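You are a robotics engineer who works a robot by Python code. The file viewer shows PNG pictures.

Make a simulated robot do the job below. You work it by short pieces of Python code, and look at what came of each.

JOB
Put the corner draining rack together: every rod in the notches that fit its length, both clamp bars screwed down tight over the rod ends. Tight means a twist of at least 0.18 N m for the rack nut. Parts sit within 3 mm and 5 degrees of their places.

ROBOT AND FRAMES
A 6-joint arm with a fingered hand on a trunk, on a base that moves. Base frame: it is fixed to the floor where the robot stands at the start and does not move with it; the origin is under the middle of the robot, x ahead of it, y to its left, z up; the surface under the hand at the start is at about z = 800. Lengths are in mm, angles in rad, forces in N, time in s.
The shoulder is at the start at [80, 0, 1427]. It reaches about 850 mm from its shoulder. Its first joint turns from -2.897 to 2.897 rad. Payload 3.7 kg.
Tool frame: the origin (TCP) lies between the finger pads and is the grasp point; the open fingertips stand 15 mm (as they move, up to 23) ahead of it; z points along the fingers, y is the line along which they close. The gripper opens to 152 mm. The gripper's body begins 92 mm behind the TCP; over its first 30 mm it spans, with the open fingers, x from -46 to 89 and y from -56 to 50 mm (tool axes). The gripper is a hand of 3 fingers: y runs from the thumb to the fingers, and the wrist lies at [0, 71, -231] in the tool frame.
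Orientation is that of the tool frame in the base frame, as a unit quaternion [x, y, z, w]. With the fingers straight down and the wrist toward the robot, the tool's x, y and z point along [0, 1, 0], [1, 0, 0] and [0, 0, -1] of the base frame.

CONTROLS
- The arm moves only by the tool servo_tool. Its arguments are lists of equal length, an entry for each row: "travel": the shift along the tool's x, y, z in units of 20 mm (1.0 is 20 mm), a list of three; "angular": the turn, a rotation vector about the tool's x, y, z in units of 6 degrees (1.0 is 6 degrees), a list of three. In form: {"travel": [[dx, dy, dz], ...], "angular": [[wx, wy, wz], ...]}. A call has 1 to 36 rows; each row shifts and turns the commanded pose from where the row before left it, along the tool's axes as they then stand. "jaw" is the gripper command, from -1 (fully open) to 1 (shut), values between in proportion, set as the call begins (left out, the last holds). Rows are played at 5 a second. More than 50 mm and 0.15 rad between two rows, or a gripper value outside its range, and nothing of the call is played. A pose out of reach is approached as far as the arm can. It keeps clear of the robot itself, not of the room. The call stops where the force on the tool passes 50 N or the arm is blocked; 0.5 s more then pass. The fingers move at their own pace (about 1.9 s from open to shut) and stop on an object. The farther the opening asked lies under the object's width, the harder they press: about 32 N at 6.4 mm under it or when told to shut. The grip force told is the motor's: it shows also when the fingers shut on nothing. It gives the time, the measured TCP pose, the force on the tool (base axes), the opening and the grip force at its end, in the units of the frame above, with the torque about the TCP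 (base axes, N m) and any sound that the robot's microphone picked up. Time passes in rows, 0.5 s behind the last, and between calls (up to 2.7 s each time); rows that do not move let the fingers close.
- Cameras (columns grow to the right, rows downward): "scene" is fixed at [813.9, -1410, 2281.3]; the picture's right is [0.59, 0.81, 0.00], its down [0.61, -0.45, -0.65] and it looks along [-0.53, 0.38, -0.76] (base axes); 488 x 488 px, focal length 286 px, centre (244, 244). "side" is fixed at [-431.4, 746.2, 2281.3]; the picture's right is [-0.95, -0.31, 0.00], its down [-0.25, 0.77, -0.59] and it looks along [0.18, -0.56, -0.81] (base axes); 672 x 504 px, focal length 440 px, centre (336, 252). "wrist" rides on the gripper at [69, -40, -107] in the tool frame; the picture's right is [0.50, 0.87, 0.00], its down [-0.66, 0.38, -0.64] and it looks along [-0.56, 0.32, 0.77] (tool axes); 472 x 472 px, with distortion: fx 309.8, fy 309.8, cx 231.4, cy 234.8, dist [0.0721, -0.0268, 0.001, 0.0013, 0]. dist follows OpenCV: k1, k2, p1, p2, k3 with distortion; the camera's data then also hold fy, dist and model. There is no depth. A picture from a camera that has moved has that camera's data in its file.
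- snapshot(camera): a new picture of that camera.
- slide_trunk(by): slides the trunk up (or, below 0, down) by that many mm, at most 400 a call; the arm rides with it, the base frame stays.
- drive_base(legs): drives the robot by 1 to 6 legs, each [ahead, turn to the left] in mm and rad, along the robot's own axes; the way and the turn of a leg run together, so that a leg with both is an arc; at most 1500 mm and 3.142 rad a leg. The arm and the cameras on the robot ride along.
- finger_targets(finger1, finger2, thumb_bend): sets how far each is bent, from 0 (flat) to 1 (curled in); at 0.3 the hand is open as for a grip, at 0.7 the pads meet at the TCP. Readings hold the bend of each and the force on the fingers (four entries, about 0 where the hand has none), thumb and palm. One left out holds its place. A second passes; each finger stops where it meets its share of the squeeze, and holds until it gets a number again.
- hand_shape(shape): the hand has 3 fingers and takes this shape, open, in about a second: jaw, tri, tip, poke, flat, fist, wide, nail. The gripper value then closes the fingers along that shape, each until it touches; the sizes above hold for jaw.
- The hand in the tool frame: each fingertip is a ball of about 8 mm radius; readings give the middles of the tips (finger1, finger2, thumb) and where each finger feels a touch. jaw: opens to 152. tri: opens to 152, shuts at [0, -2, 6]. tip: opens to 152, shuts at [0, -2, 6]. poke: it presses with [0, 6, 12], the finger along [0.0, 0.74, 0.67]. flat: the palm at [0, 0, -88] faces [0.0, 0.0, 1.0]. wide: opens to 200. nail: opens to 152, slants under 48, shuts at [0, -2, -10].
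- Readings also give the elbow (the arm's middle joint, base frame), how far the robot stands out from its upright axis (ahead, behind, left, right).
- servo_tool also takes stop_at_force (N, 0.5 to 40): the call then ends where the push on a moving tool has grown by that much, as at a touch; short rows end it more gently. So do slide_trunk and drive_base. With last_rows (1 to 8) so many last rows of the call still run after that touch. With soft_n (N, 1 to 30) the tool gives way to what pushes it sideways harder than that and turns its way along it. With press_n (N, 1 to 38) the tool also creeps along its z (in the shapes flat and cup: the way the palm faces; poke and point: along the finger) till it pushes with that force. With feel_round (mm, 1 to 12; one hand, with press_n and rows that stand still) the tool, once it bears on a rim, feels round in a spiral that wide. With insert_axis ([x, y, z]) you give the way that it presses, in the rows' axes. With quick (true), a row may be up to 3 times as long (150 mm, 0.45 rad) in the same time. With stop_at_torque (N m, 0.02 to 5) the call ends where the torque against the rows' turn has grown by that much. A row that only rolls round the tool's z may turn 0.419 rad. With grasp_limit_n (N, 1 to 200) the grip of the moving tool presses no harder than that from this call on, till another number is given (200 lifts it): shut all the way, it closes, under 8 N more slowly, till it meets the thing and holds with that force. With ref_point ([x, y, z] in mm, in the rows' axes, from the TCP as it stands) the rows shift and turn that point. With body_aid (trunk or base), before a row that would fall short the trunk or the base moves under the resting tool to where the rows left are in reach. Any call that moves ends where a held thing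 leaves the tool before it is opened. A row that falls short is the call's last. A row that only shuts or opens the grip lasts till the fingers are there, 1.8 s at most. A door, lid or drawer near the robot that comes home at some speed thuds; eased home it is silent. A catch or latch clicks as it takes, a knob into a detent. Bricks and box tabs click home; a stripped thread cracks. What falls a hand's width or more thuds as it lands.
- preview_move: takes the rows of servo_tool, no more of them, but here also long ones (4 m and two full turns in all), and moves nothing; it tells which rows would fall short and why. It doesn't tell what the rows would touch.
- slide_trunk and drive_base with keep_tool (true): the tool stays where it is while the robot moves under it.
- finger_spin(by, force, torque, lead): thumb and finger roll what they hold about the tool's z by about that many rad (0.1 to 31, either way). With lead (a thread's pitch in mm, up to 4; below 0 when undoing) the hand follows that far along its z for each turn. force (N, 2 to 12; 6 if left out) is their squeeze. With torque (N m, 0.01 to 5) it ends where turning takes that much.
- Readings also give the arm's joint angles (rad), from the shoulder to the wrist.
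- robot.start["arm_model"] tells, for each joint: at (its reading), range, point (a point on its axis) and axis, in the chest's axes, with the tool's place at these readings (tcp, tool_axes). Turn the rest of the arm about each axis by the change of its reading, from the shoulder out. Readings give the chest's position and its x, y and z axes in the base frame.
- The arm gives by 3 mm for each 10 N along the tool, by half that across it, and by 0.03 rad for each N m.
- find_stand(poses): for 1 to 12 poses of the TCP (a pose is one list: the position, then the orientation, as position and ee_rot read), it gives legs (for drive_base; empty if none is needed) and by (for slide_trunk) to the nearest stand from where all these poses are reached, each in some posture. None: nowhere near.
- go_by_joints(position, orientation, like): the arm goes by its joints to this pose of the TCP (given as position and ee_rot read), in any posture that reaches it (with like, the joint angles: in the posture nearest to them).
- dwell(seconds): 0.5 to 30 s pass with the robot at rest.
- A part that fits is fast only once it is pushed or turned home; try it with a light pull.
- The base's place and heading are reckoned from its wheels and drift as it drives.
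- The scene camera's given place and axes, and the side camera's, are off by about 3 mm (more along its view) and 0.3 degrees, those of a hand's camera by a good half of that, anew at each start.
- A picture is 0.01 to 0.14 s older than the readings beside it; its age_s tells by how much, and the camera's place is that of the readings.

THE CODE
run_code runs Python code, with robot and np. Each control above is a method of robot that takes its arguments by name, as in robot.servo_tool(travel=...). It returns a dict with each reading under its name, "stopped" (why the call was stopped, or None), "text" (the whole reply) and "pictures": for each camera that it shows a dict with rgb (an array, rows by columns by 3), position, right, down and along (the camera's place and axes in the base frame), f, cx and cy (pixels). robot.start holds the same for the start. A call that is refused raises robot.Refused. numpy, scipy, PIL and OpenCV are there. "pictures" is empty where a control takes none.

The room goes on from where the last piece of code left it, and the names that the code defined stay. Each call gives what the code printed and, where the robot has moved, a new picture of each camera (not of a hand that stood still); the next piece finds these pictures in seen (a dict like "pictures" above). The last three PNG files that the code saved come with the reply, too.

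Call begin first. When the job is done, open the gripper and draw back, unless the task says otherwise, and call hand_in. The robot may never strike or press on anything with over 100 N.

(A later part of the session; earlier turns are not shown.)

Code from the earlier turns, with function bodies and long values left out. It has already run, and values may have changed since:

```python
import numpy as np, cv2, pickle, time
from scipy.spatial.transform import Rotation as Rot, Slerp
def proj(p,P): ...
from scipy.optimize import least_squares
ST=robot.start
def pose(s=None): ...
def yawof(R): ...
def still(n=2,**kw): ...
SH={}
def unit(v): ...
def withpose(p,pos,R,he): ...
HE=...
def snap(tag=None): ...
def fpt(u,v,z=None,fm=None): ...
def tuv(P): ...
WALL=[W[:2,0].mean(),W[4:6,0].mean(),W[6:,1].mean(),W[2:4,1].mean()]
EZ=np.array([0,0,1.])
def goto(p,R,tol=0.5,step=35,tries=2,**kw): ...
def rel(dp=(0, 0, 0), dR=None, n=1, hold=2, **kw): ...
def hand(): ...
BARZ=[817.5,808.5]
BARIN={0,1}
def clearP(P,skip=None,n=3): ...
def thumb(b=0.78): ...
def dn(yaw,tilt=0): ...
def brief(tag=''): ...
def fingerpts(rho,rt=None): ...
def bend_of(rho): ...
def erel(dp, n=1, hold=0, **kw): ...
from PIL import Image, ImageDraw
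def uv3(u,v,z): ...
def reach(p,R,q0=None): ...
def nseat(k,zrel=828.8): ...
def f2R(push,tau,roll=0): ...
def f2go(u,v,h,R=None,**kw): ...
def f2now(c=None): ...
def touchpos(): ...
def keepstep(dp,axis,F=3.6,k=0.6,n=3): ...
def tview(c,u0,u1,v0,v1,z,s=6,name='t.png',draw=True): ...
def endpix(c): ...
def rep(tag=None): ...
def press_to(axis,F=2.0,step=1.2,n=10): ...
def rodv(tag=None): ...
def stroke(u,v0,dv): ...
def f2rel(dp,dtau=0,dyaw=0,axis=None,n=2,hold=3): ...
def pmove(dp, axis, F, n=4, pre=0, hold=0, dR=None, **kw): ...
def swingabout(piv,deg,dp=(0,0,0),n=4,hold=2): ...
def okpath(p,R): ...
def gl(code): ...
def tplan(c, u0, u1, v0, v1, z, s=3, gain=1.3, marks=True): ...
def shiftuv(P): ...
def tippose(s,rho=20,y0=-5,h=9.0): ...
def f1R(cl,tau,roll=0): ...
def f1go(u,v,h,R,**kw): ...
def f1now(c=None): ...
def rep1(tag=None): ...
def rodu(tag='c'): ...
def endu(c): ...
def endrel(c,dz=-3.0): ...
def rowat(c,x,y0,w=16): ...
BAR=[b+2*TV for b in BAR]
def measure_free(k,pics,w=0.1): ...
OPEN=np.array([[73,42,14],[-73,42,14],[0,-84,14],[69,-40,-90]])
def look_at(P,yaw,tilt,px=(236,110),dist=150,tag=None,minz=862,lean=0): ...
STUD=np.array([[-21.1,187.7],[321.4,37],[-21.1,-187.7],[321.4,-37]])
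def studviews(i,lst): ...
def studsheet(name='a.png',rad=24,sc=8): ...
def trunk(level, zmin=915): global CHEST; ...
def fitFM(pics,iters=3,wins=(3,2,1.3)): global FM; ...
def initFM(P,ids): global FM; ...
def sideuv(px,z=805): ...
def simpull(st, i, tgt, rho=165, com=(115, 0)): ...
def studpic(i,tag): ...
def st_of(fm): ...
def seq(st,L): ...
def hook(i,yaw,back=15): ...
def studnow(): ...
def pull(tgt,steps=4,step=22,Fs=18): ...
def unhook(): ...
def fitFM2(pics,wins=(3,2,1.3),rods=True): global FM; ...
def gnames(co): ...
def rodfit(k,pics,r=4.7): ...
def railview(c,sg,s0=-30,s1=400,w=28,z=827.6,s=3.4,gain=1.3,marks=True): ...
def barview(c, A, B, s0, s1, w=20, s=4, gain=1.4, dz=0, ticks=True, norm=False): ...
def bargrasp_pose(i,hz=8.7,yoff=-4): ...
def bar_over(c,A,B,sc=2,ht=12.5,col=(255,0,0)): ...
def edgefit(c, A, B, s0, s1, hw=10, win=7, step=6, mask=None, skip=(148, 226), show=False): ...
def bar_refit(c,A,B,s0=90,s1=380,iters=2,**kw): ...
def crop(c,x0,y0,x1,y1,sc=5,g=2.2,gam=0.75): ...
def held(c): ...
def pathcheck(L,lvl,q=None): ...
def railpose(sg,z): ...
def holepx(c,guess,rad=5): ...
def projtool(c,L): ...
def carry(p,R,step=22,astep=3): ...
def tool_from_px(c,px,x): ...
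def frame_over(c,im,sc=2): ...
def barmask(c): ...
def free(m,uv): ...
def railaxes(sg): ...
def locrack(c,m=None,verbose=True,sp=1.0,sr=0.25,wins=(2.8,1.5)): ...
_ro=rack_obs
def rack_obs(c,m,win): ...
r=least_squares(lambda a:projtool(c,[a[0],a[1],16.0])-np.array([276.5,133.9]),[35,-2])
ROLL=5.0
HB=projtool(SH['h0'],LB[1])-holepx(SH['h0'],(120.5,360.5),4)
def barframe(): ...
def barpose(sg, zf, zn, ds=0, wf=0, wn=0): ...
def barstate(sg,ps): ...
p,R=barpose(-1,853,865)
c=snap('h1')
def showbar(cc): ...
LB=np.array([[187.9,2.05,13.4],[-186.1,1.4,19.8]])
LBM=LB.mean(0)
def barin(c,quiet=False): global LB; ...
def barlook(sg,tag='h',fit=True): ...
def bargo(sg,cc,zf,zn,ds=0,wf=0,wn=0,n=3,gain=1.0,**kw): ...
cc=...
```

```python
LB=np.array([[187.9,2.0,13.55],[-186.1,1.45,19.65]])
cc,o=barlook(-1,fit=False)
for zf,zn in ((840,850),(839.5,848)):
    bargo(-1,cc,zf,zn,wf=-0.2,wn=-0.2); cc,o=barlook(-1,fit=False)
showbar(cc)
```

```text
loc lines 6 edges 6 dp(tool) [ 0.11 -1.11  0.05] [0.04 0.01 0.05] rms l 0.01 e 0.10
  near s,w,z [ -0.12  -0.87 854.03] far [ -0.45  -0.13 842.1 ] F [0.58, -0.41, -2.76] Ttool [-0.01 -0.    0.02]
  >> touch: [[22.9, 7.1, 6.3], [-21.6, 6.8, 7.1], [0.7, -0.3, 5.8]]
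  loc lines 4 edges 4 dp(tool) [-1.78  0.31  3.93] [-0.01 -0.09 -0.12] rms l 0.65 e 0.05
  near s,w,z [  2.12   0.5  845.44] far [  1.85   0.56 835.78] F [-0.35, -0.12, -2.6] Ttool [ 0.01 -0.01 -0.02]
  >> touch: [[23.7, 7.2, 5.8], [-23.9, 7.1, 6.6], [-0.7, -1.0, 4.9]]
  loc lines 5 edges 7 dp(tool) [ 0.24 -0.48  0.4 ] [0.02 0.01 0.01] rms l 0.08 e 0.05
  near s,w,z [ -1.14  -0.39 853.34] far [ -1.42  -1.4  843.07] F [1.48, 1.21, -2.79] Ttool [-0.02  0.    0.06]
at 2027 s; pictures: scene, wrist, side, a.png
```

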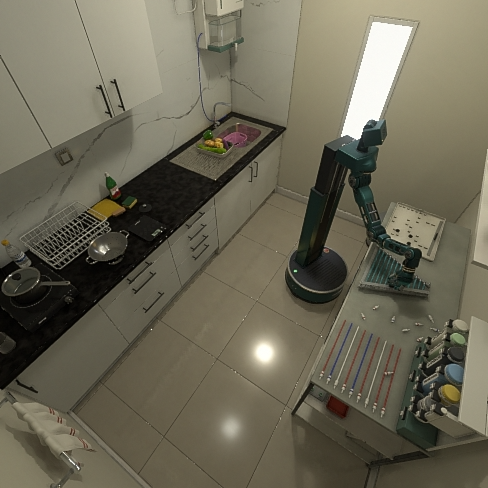

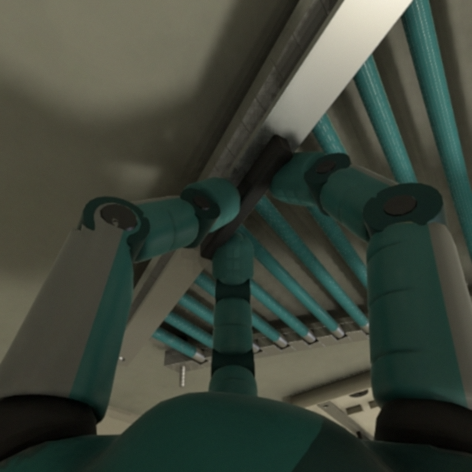

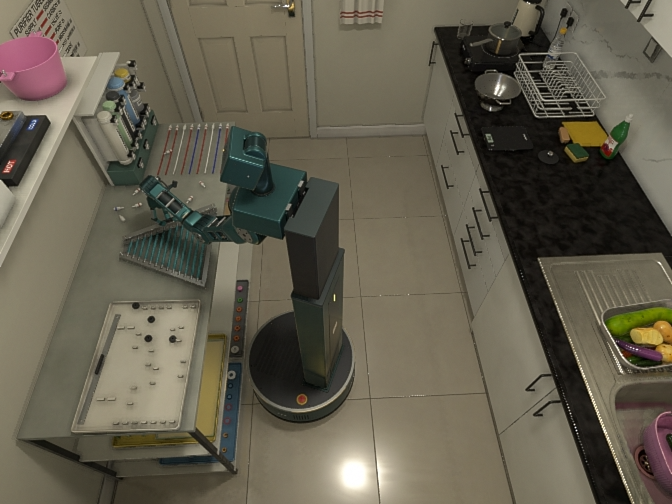

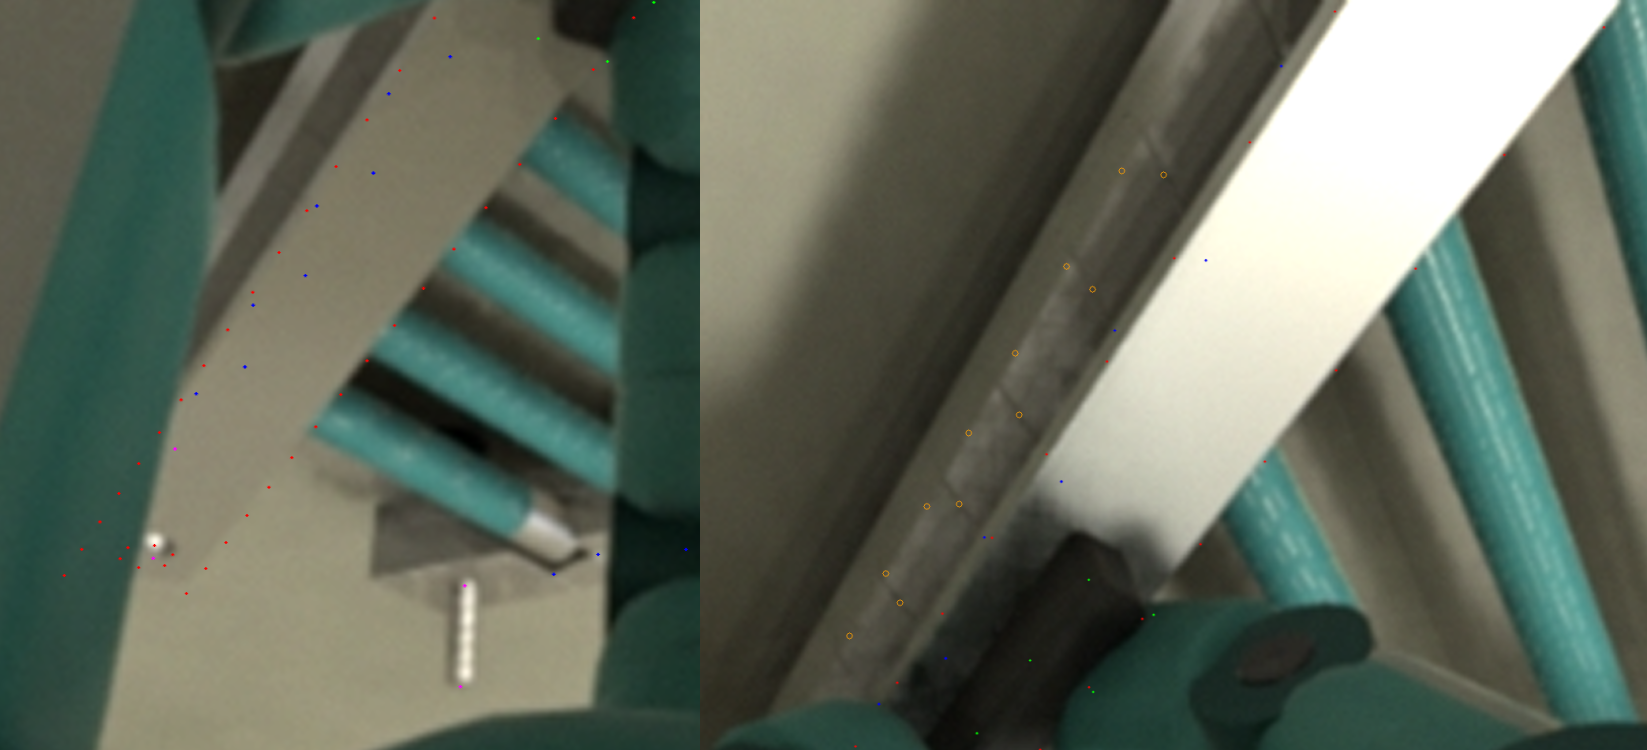

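```python
DP0=np.array([0.05,-0.65,0.15,0.02,0,-0.03])
def barlook(sg,tag='h',fit=True):
    c=snap(tag)
    if fit: barin(c)
    p,R=c['pose']; ps=(p+R@DP0[:3],Rot.from_rotvec(R@np.radians(DP0[3:])).as_matrix()@R); c0=withpose(c,*ps,HE); c0['pose']=ps
    cc=locrack(c0,sp=np.array([0.4,0.4,0.35]),sr=0.1,wins=(1.5,1.2))
    if 'dp' in cc and np.abs(cc['dp'][:3]).max()>1.2: print('  fit refused'); cc=c0
    o=barstate(sg,cc['pose']); return cc,o
cc,o=barlook(-1,fit=False)
for zf,zn in ((840,850),(839.5,848)):
    bargo(-1,cc,zf,zn,wf=-0.2,wn=-0.2); cc,o=barlook(-1,fit=False)
showbar(cc)
```

```text
loc lines 5 edges 6 dp(tool) [0.22 0.13 0.07] [-0.01  0.01  0.01] rms l 0.11 e 0.09
  near s,w,z [ -1.18  -0.55 853.5 ] far [ -1.45  -1.35 843.28] F [1.48, 1.21, -2.79] Ttool [-0.02  0.    0.06]
  >> touch: [[23.0, 6.5, 6.5], [-22.8, 7.0, 6.5], [-0.5, -0.5, 4.7]]
  loc lines 3 edges 4 dp(tool) [-0.02 -0.33  0.03] [ 0.01 -0.   -0.01] rms l 0.05 e 0.07
  near s,w,z [ -0.57  -0.44 850.37] far [ -0.86  -1.29 839.99] F [0.09, 0.06, -2.46] Ttool [ 0.01 -0.02  0.03]
  >> touch: [[22.8, 6.7, 5.1], [-23.2, 6.4, 6.8], [0.2, -1.1, 4.3]]
  loc lines 4 edges 2 dp(tool) [-0.15 -0.17  0.04] [ 0.01 -0.01 -0.01] rms l 0.07 e 0.20
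  near s,w,z [ -0.1    0.84 846.91] far [ -0.3   -0.32 840.1 ] F [-0.2, -0.02, -2.04] Ttool [ 0.05 -0.01  0.03]
at 2030 s; pictures: scene, wrist, side, a.png
```

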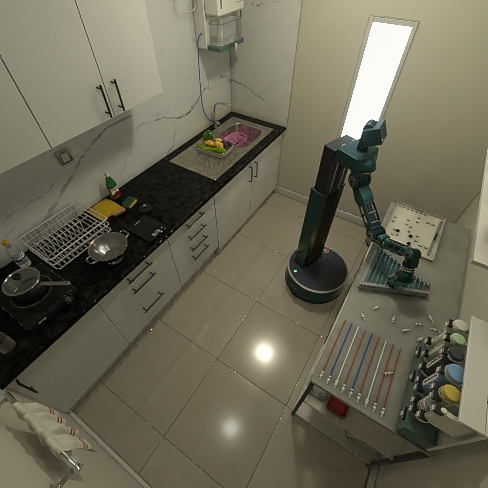

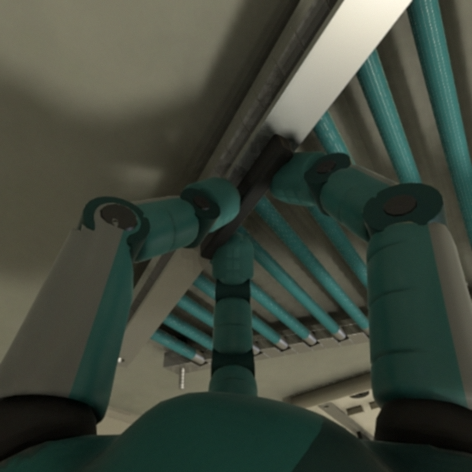

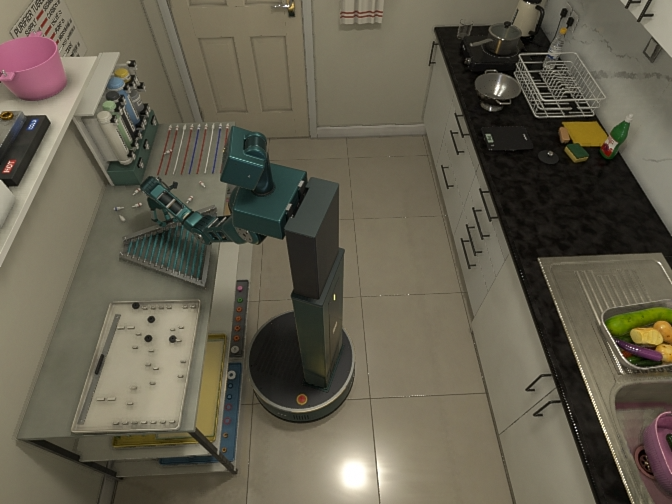

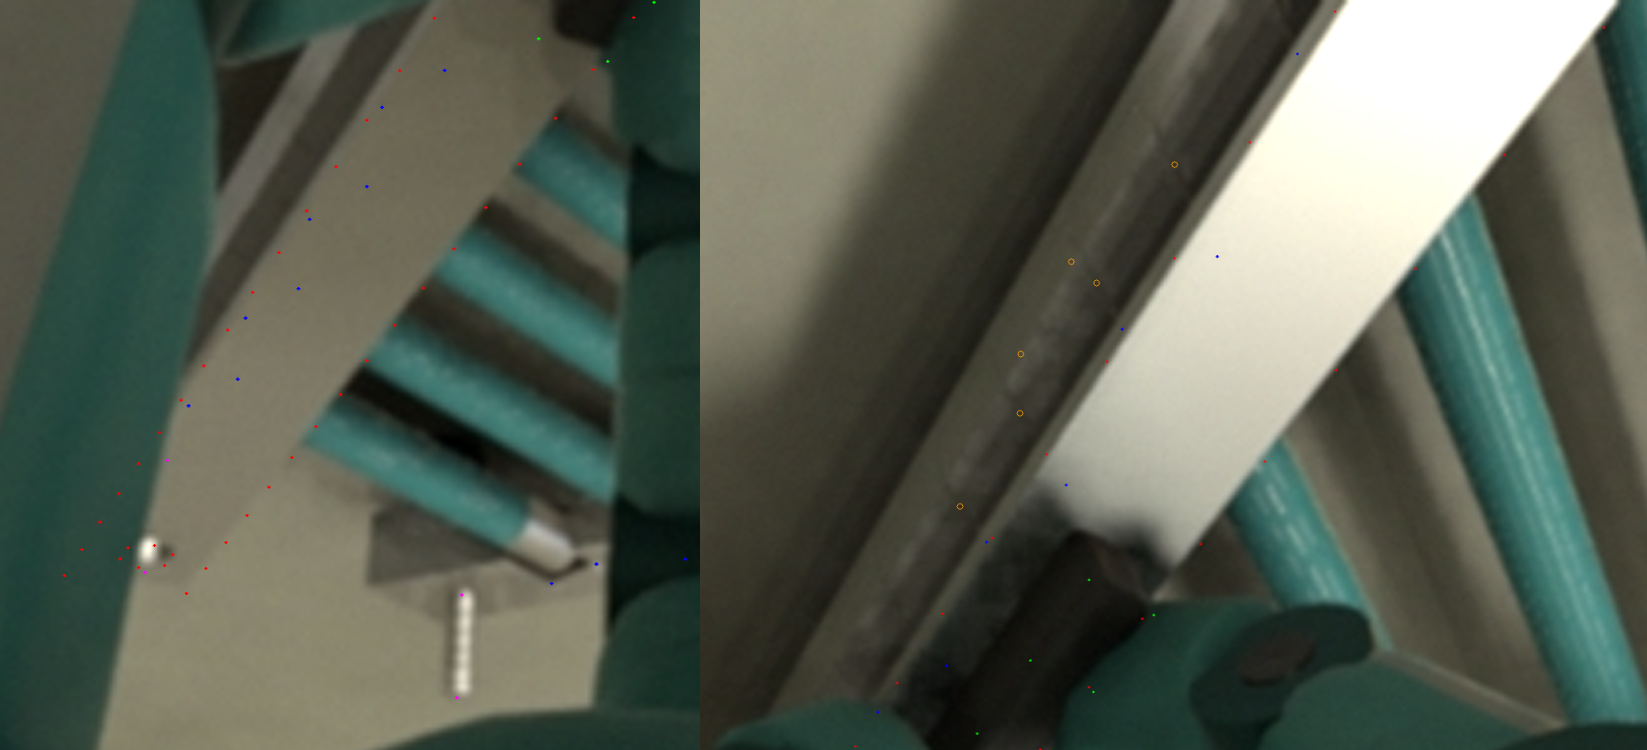

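```python
for zf,zn in ((839,845),(838,842),(836,838)):
    bargo(-1,cc,zf,zn,wf=-0.2,wn=-0.2); cc,o=barlook(-1,fit=False)
    if ST['mean force'][2]>-1.6 or abs((cc['pose'][1].T@ST['ft_torque'])[1])>0.09: break
showbar(cc)
```

```text
>> touch: [[23.5, 6.3, 6.2], [-22.2, 6.7, 7.1], [0.2, -0.8, 5.4]]
few obs
  near s,w,z [ -0.22  -1.7  845.45] far [ -0.44   1.16 838.3 ] F [0.24, -0.37, -2.77] Ttool [ 0.03  0.02 -0.01]
  >> touch: [[23.0, 7.0, 6.2], [-22.2, 6.8, 7.1], [-0.1, -1.0, 3.9]]
few obs
  near s,w,z [  1.53  -0.08 841.65] far [  1.38  -1.2  838.73] F [0.13, -0.2, -2.75] Ttool [ 0.04 -0.01 -0.  ]
  >> touch: [[23.1, 8.0, 5.9], [-21.8, 7.0, 7.3], [0.9, -1.3, 4.9]]
few obs
  near s,w,z [ -1.1    0.51 836.35] far [ -1.24   0.09 835.26] F [0.51, -0.41, -1.98] Ttool [-0.01  0.   -0.03]
at 2033 s; pictures: scene, wrist, side, a.png
```

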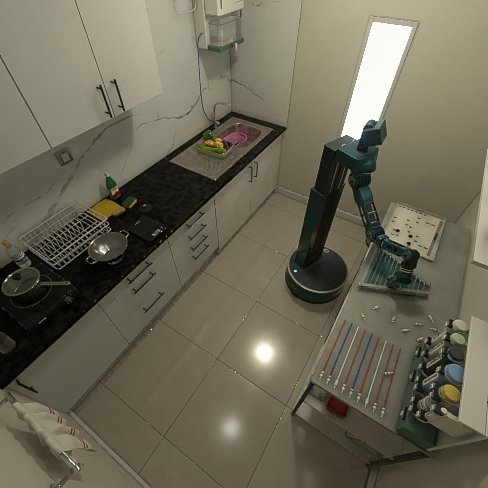

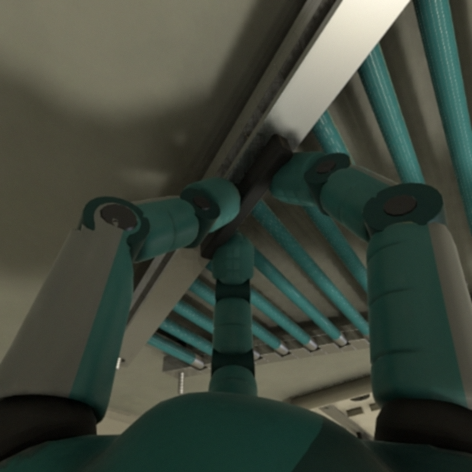

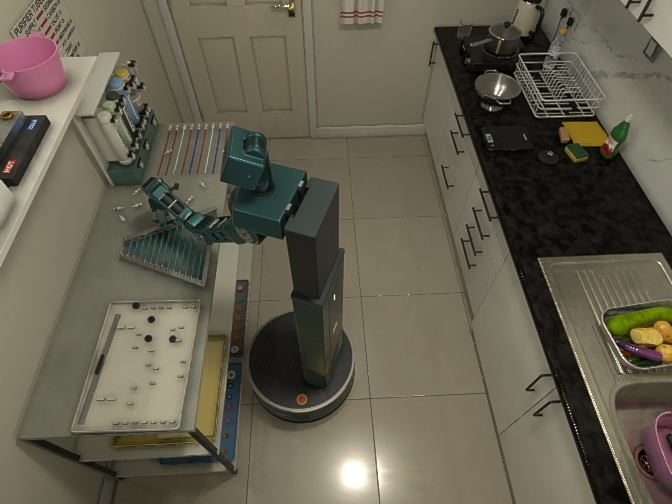

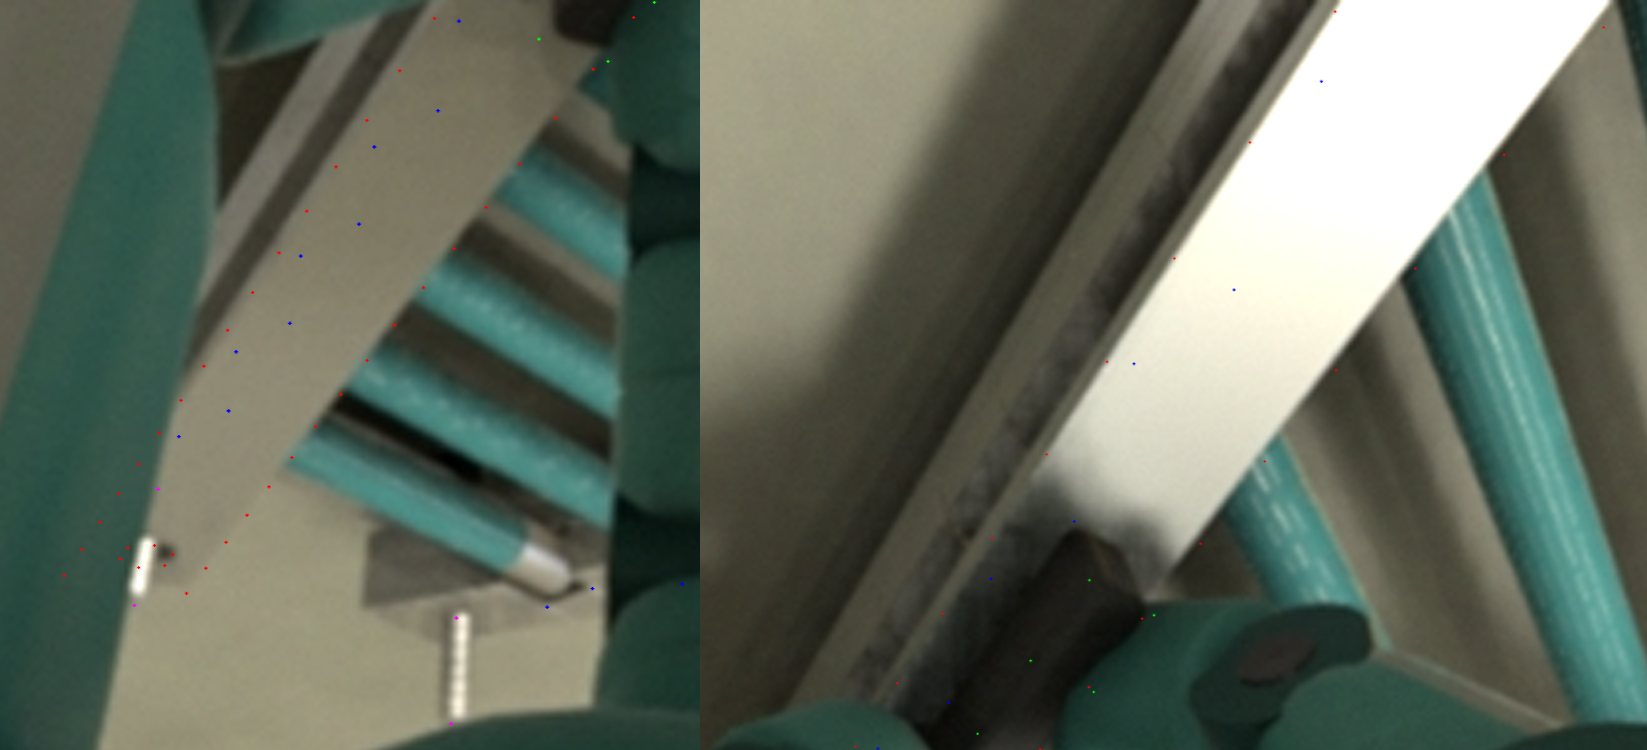

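```python
for i in range(5):
    p,R=barpose(-1,828,828); p0,R0=cc['pose']; d=p-p0; d[:2]*=0.5; d[2]=-2.2
    rel(d,n=2,hold=3); cc,o=barlook(-1,fit=False)
    if ST['mean force'][2]>-0.8: break
hand(); showbar(cc)
```

```text
>> touch: [[23.7, 6.5, 6.2], [-21.4, 7.2, 6.6], [-0.5, -0.8, 4.3]]
few obs
  near s,w,z [  0.31   0.31 834.86] far [  0.17  -0.31 833.62] F [-0.09, -0.09, -2.57] Ttool [ 0.04 -0.01 -0.02]
  >> touch: [[22.8, 6.9, 5.8], [-22.6, 6.8, 6.9], [-0.5, -1.2, 5.5]]
few obs
  near s,w,z [  0.     0.25 832.35] far [ -0.14  -0.38 831.25] F [0.43, -0.41, -2.35] Ttool [-0.02  0.04 -0.02]
  >> touch: [[23.2, 7.7, 5.9], [-22.6, 7.6, 7.2], [0.4, -1.2, 4.7]]
few obs
  near s,w,z [ -0.71   0.02 830.77] far [ -0.85  -0.67 829.77] F [-0.22, -0.13, -2.22] Ttool [0.01 0.01 0.  ]
  >> touch: [[22.2, 7.6, 6.2], [-22.2, 6.8, 7.4], [0.3, -0.8, 5.1]]
few obs
  near s,w,z [  0.64   0.33 829.4 ] far [  0.5   -0.58 828.6 ] F [-0.01, 0.21, -1.98] Ttool [ 0.01  0.04 -0.03]
  >> touch: [[22.8, 6.7, 6.1], [-21.6, 6.4, 7.6], [0.2, -0.7, 5.4]]
few obs
  near s,w,z [  0.2    0.22 828.  ] far [  0.06  -0.87 827.67] F [1.25, -0.73, 1.95] Ttool [ 0.   -0.01  0.01]
   tips [[22.7, 13.3, 6.5], [-21.7, 12.5, 6.8], [0.4, -6.0, 5.0]] ff [6.0, 7.2, 0.0, 0.1, 15.5, 0.0] gap 14.6 gf 14.4 meanF [1.25, -0.73, 1.95]
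at 2039 s; pictures: scene, wrist, side, a.png
```

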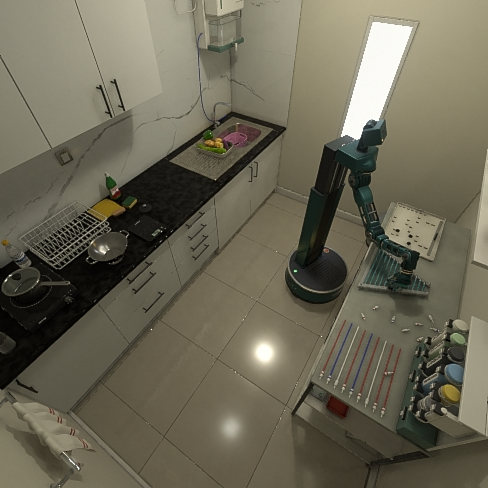

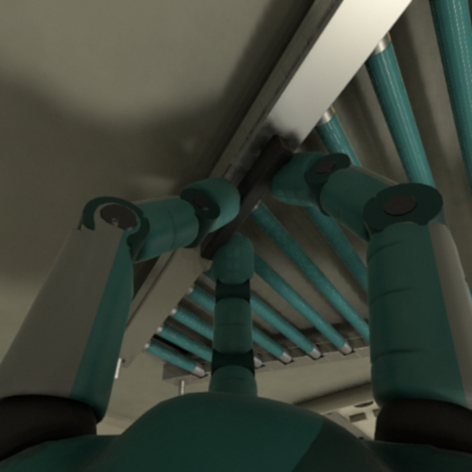

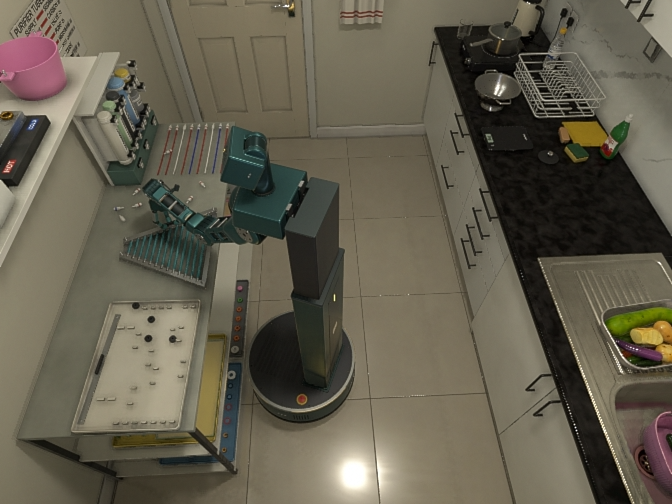

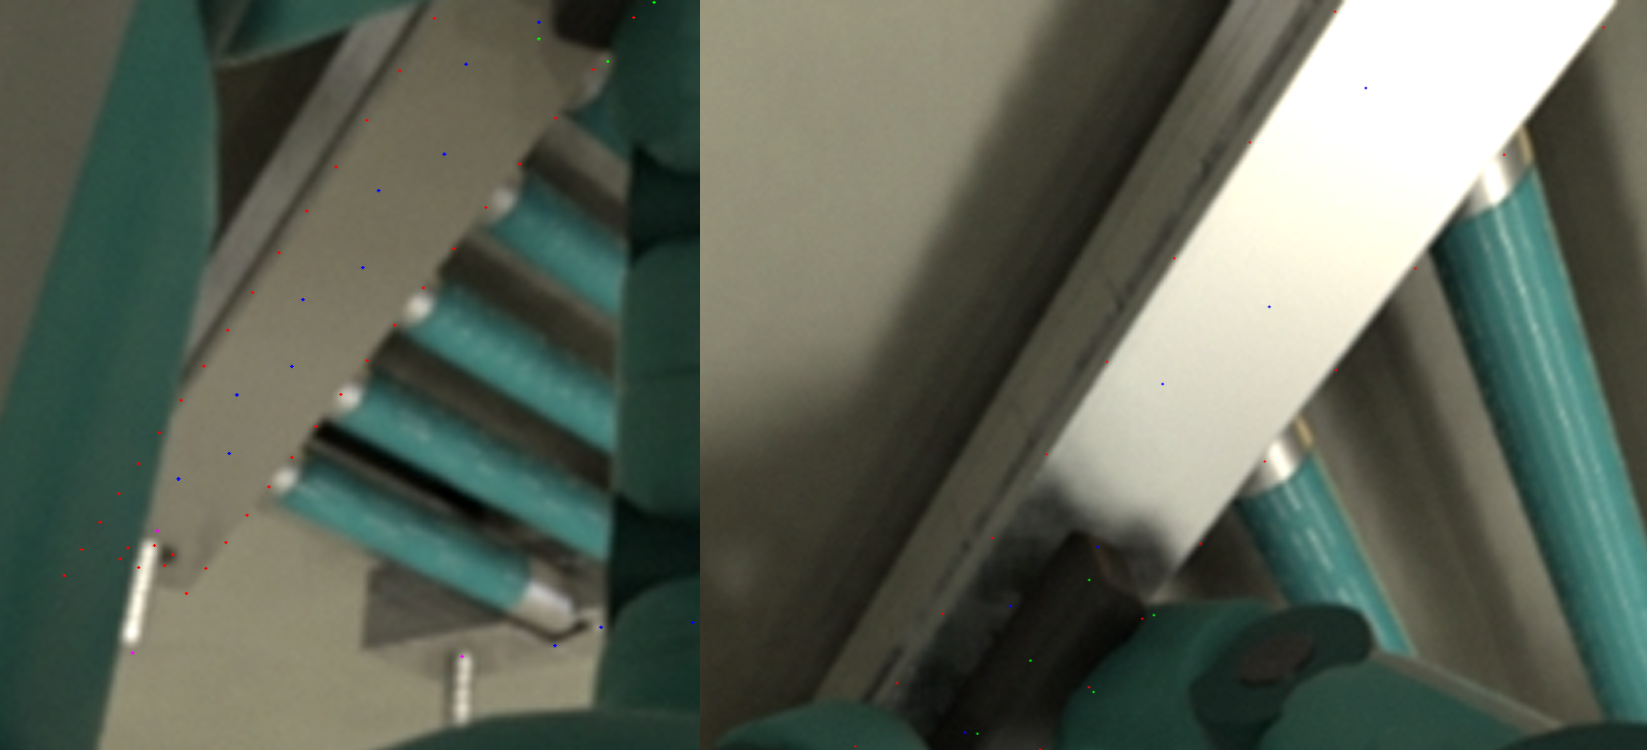

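```python
thumb(bend_of(13)); thumb(bend_of(19)); hand()
R=pose()[1]; erel(R[:,1]*2+EZ*1.5,n=1,hold=1); erel(EZ*15,n=3,hold=0); erel(EZ*40,n=2,hold=1)
BARIN.discard(0)
still(8,jaw=-1); hand()
VB0=[]
for P,yaw,px in [(fpt(*STUD[2],835),125,(236,130)),(fpt(*STUD[3],835),140,(236,150))]:
    c=look_at(P,yaw,5,px=px,dist=140,minz=872)
    if c is not None: VB0.append(c); brief()
Image.fromarray(np.hstack([c['rgb'] for c in VB0])).resize((len(VB0)*708,708),Image.BICUBIC).save('a.png')
```

```text
>> touch: [[22.2, 6.5, 15.2], [-21.8, 5.0, 4.7], -]
  >> touch: [[23.3, 8.1, 17.3], [-22.1, 6.7, 15.5], -]
   tips [[21.7, 12.0, 6.8], [-20.2, 12.0, 6.6], [-0.3, -20.0, 6.1]] ff [3.6, 1.3, 0.0, 0.0, 0.0, 0.1] gap 24.0 gf 2.1 meanF [-0.15, 0.98, 1.91]
  >> stopped in row 2: the held thing left the tool; the commanded pose is 
   tips [[72.9, 41.6, 5.6], [-73.1, 42.1, 5.7], [0.2, -84.6, 6.2]] ff [0.1, 0.0, 0.0, 0.0, 0.0, 0.0] gap 151.6 gf 0.1 meanF [-0.07, 0.01, 0.16]
 t2050 p [ 487.1 -276.   891.6] yaw 125.1 tilt 5.0 F [0.6, 0.1, 0.1] T [0.03, 0.02, -0.02] gap 151.6 gf 0.1 q [ 0.52  0.52  0.    1.84 -0.31 -1.63 -2.84] 
skip None (1.7, array([-0.06,  1.28,  0.  ,  0.24, -0.62, -0.98, -2.17]))
at 2050 s; pictures: scene, wrist, side, a.png
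```

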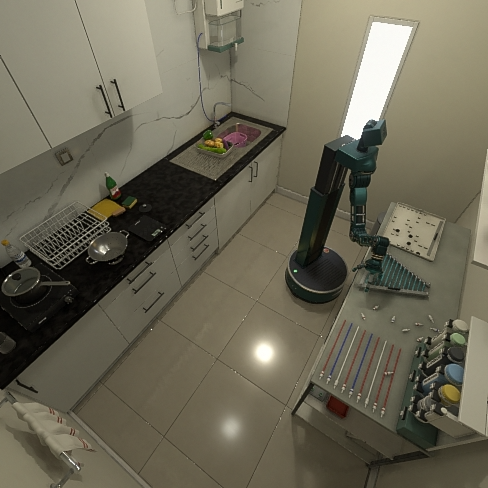

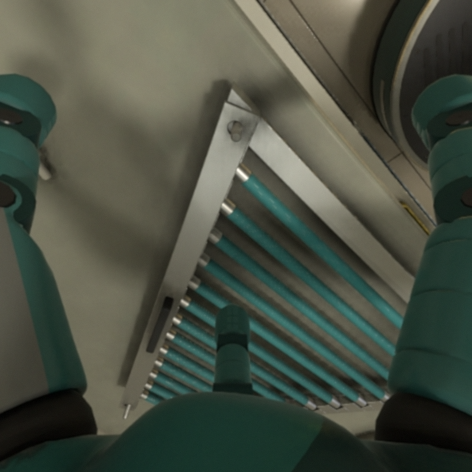

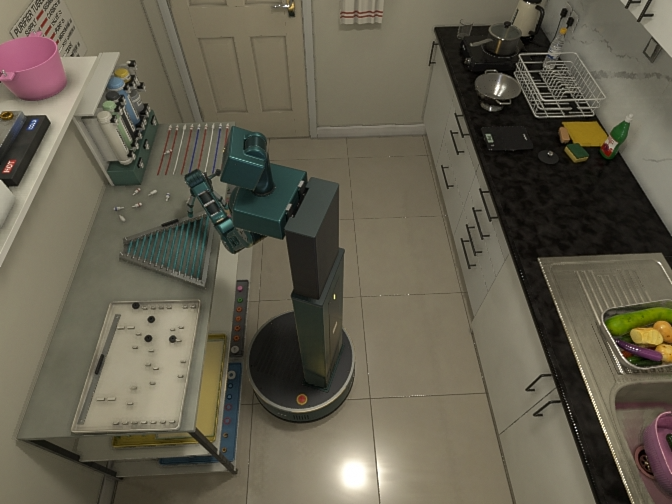

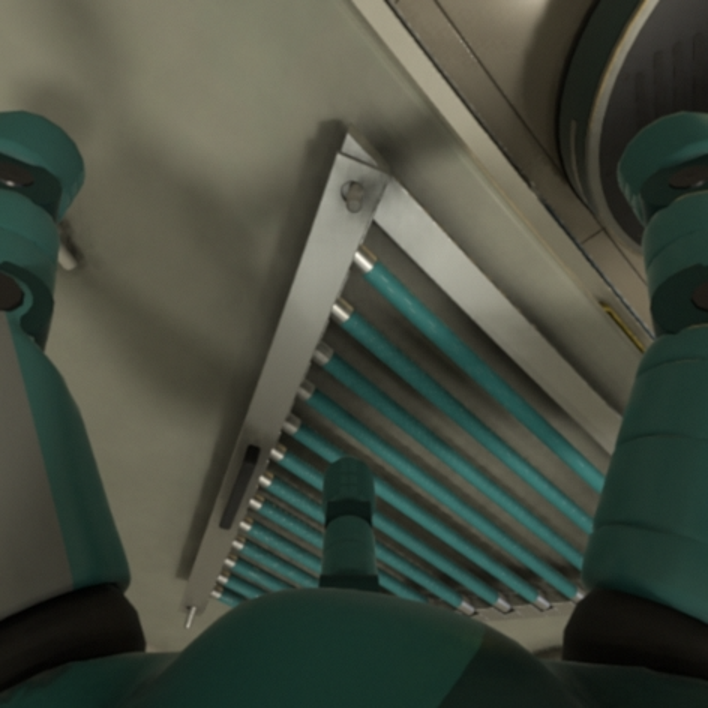

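```python
p,R=pose(); goto([p[0],p[1],930],R,tries=1); goto(uv3(560,-60,930),dn(165,5),tries=1)
VB1=[]
for (u,v),yaw,tilt,px in [((655,60),175,5,(236,120)),((665,235),195,5,(236,110)),((665,235),180,5,(236,170))]:
    c=look_at(uv3(u,v,810),yaw,tilt,px=px,dist=150,minz=862)
    if c is not None: VB1.append(c); brief()
print(WALL)
A,B=np.r_[BAR[1][1],809],np.r_[BAR[1][0],809]
Image.fromarray(np.vstack([barview(c,A,B,-20,395,w=36,s=3.5) for c in VB1])).save('a.png')
Image.fromarray(np.vstack([barview(c,A,B,-20,395,w=36,s=3.5,dz=13) for c in VB1])).save('b.png')
```

```text
t2055 p [577.9 310.6 880.1] yaw 175.0 tilt 5.1 F [0.7, -0.5, 0.7] T [0.02, 0.03, 0.02] gap 151.6 gf 0.1 q [-0.66  0.8   0.    1.25 -0.51 -1.43 -2.48] 
 t2058 p [515.6 474.9 883.1] yaw 194.6 tilt 5.1 F [0.1, 1.2, 0.4] T [-0.06, -0.01, 0.0] gap 151.6 gf 0.1 q [-0.92  1.01  0.    0.81 -0.48 -1.2  -2.45] 
 t2059 p [539.4 447.2 881. ] yaw 180.3 tilt 4.5 F [0.0, -0.2, 0.0] T [0.0, 0.01, 0.03] gap 151.6 gf 0.0 q [-0.88  1.08  0.    0.66 -0.61 -1.24 -2.21] 
[347, 686, -8.5, 462.0]
at 2059 s; pictures: scene, wrist, side, a.png, b.png
```

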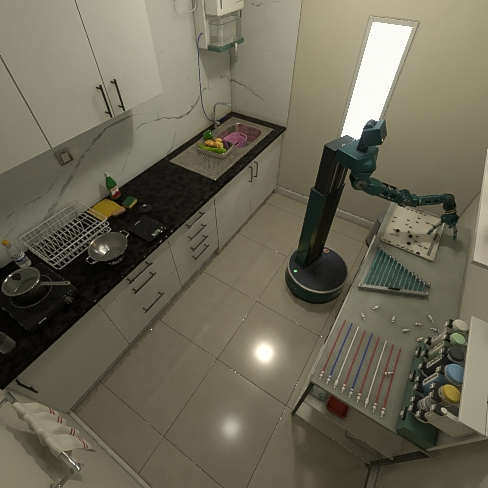

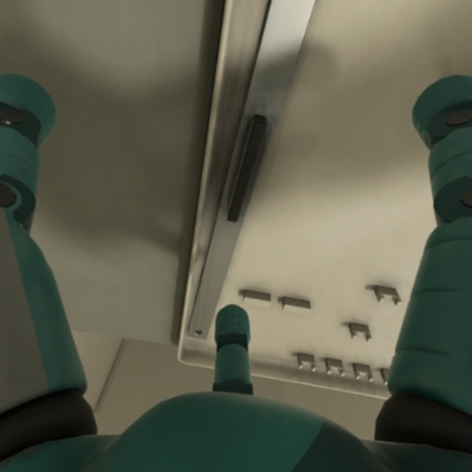

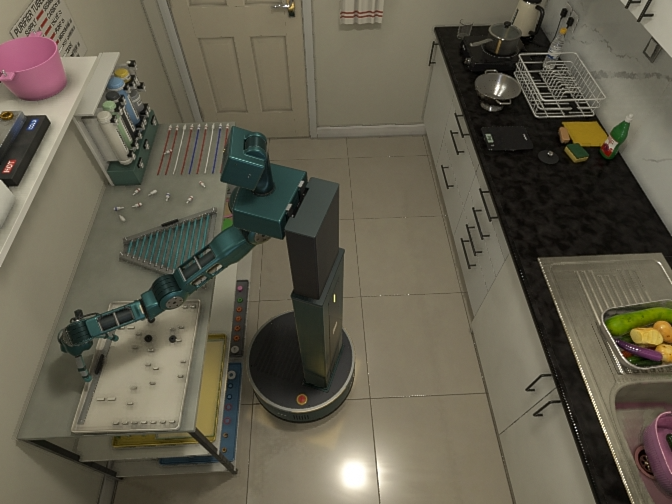

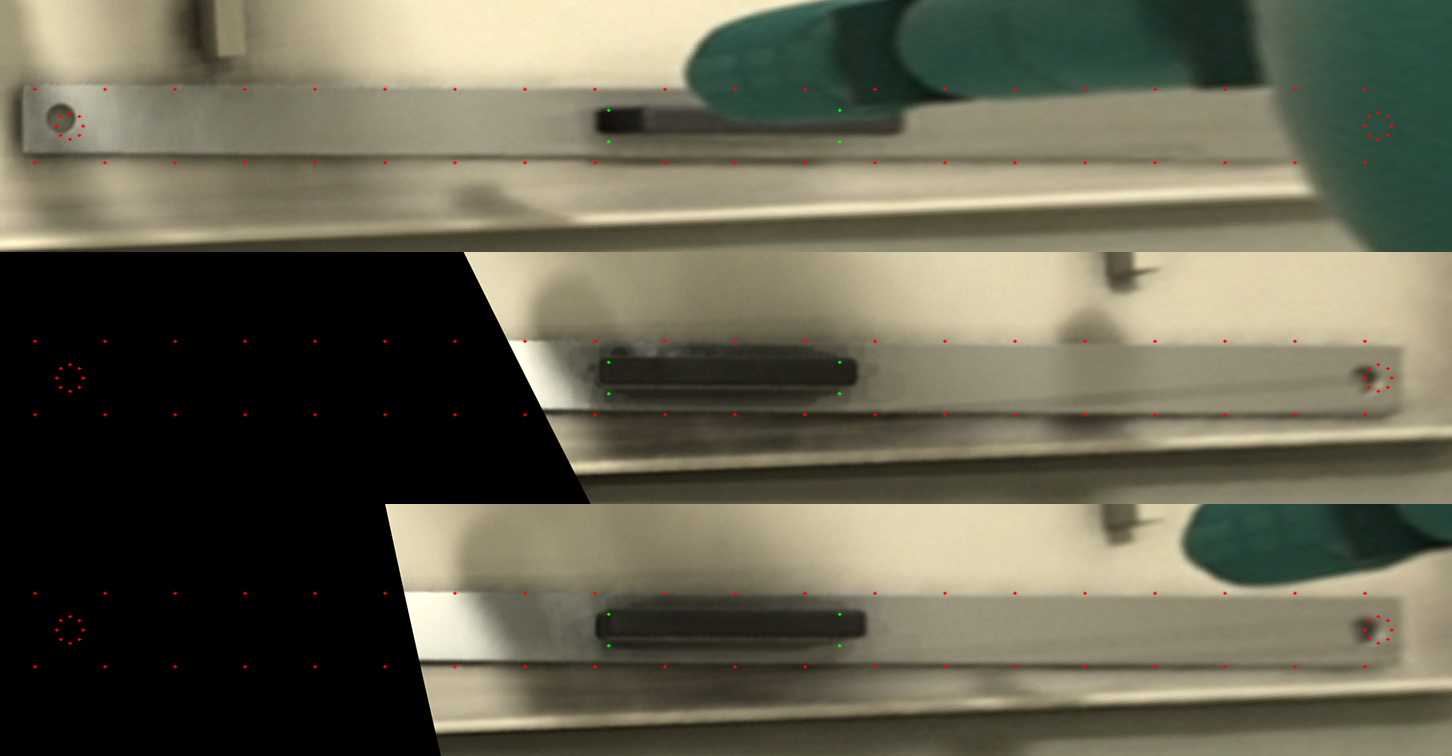

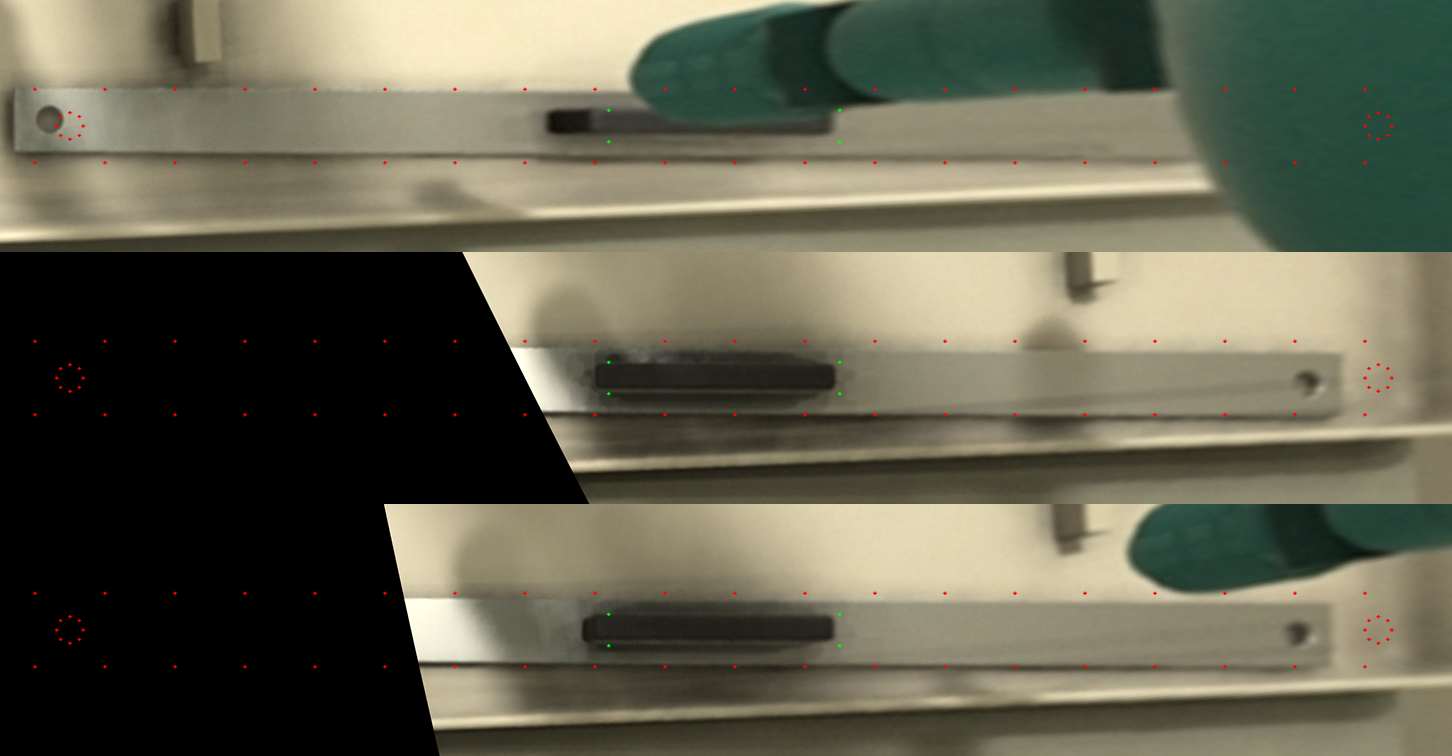

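```python
e=unit(B-A); n=np.cross(EZ,e); A,B=A-2.6*e+2.1*n,A+371.4*e; BAR[1]=np.array([B[:2],A[:2]]); BARZ[1]=809.0; print(tuv(A),tuv(B))
c=VB1[1]
for nm,px,x in (('distal axle',(11,120),8),('middle axle',(2,197),9),('tip front',(56,112),0),('tip end',(22,74),0)):
    r=least_squares(lambda a:projtool(c,[x,a[0],a[1]])-np.array(px),[-80,0]); print(nm,r.x)
Image.fromarray(np.hstack([crop(c,0,50,120,300,4,g=1.6),crop(c,352,50,472,300,4,g=1.6),crop(c,172,222,292,472,4,g=1.6)])).save('a.png')
TH=np.array([0,-84,6.]); print(projtool(c,TH))
M=(A+B)/2; yaw=np.degrees(np.arctan2(*(B-A)[[1,0]]))+90; print(yaw)
for tilt in (-4,-8):
    R=dn(yaw,tilt); T=M+EZ*10.5-n*13.7-e*10; p=T-R@TH; print(tilt,tuv(T),reach(p,R),clearP(fingerpts(84,84)[:36]@R.T+p),((OPEN@R.T+p)[:,2]).round())
```

```text
[647.29  46.23] [672.6  419.38]
distal axle [-80.84 -15.59]
middle axle [-67.57 -47.49]
tip front [-78.94  14.18]
tip end [-97.39  29.18]
[ 31.   112.45]
197.38881340698867
-4 [673.   221.97] (0.0, array([-0.88,  0.81,  0.  ,  1.08, -0.34, -1.36, -2.58])) [(11.4, 'cr15'), (13.3, 'nut0'), (15.9, 'cr8')] [820. 820. 812. 918.]
-8 [673.   221.97] (0.0, array([-0.87,  0.87,  0.  ,  0.98, -0.29, -1.38, -2.59])) [(16.8, 'cr15'), (19.2, 'nut0'), (21.9, 'cr8')] [829. 829. 812. 921.]
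at 2059 s; pictures: a.png
```

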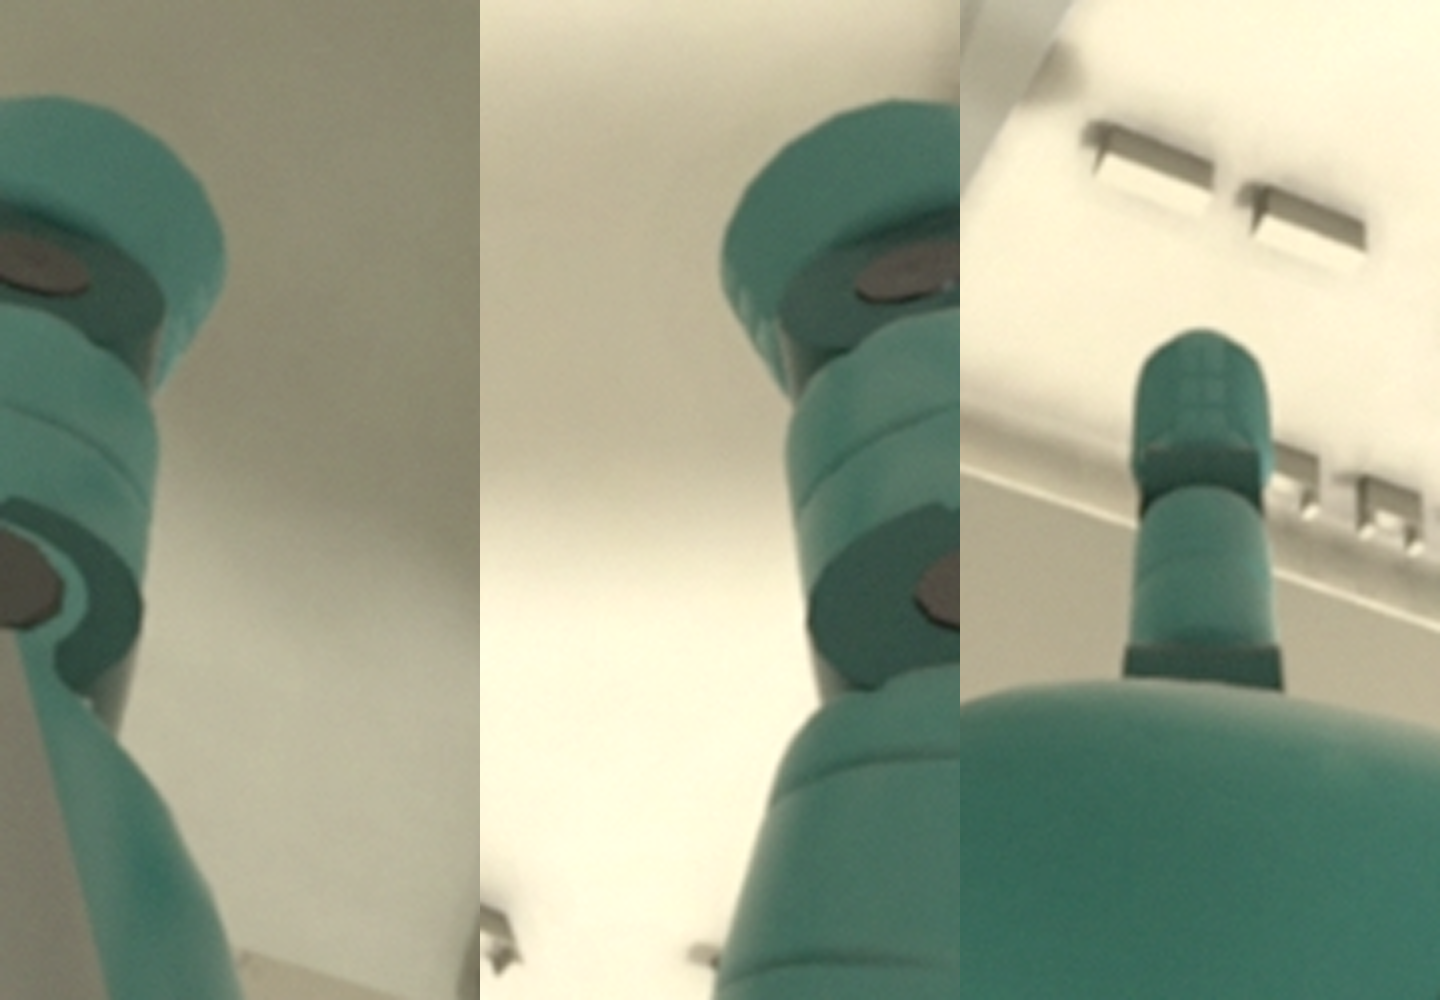

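```python
R=dn(197.4,-8); T=M+EZ*10-n*13.5-e*4; p=T-R@TH
goto(p+EZ*45,R,tries=1); goto(p+EZ*14,R,step=10,tries=2); c=snap('t0'); p0,R0=c['pose']; print(tuv(p0+R0@np.array(ST['fingertips'][2])),tuv(T),(p0+R0@TH)[2]); hand()
im=bar_over(c,A,B,sc=4); 
for q in proj(c,np.array([M+EZ*13-n*25+e*s for s in range(-60,61,10)]+[T,p0+R0@TH])): cv2.circle(im,tuple(((q+.5)*4).round().astype(int).tolist()),3,(0,0,255),-1)
Image.fromarray(im[:1100,:900]).save('a.png')
```

```text
[673.66 227.77] [673.17 227.97] 833.445696374888
   tips [[72.9, 41.6, 5.6], [-73.1, 42.1, 5.7], [0.2, -84.6, 6.2]] ff [0.1, 0.0, 0.1, 0.0, 0.0, 0.0] gap 151.6 gf 0.0 meanF [-0.02, 0.15, 0.02]
at 2062 s; pictures: scene, wrist, side, a.png
```

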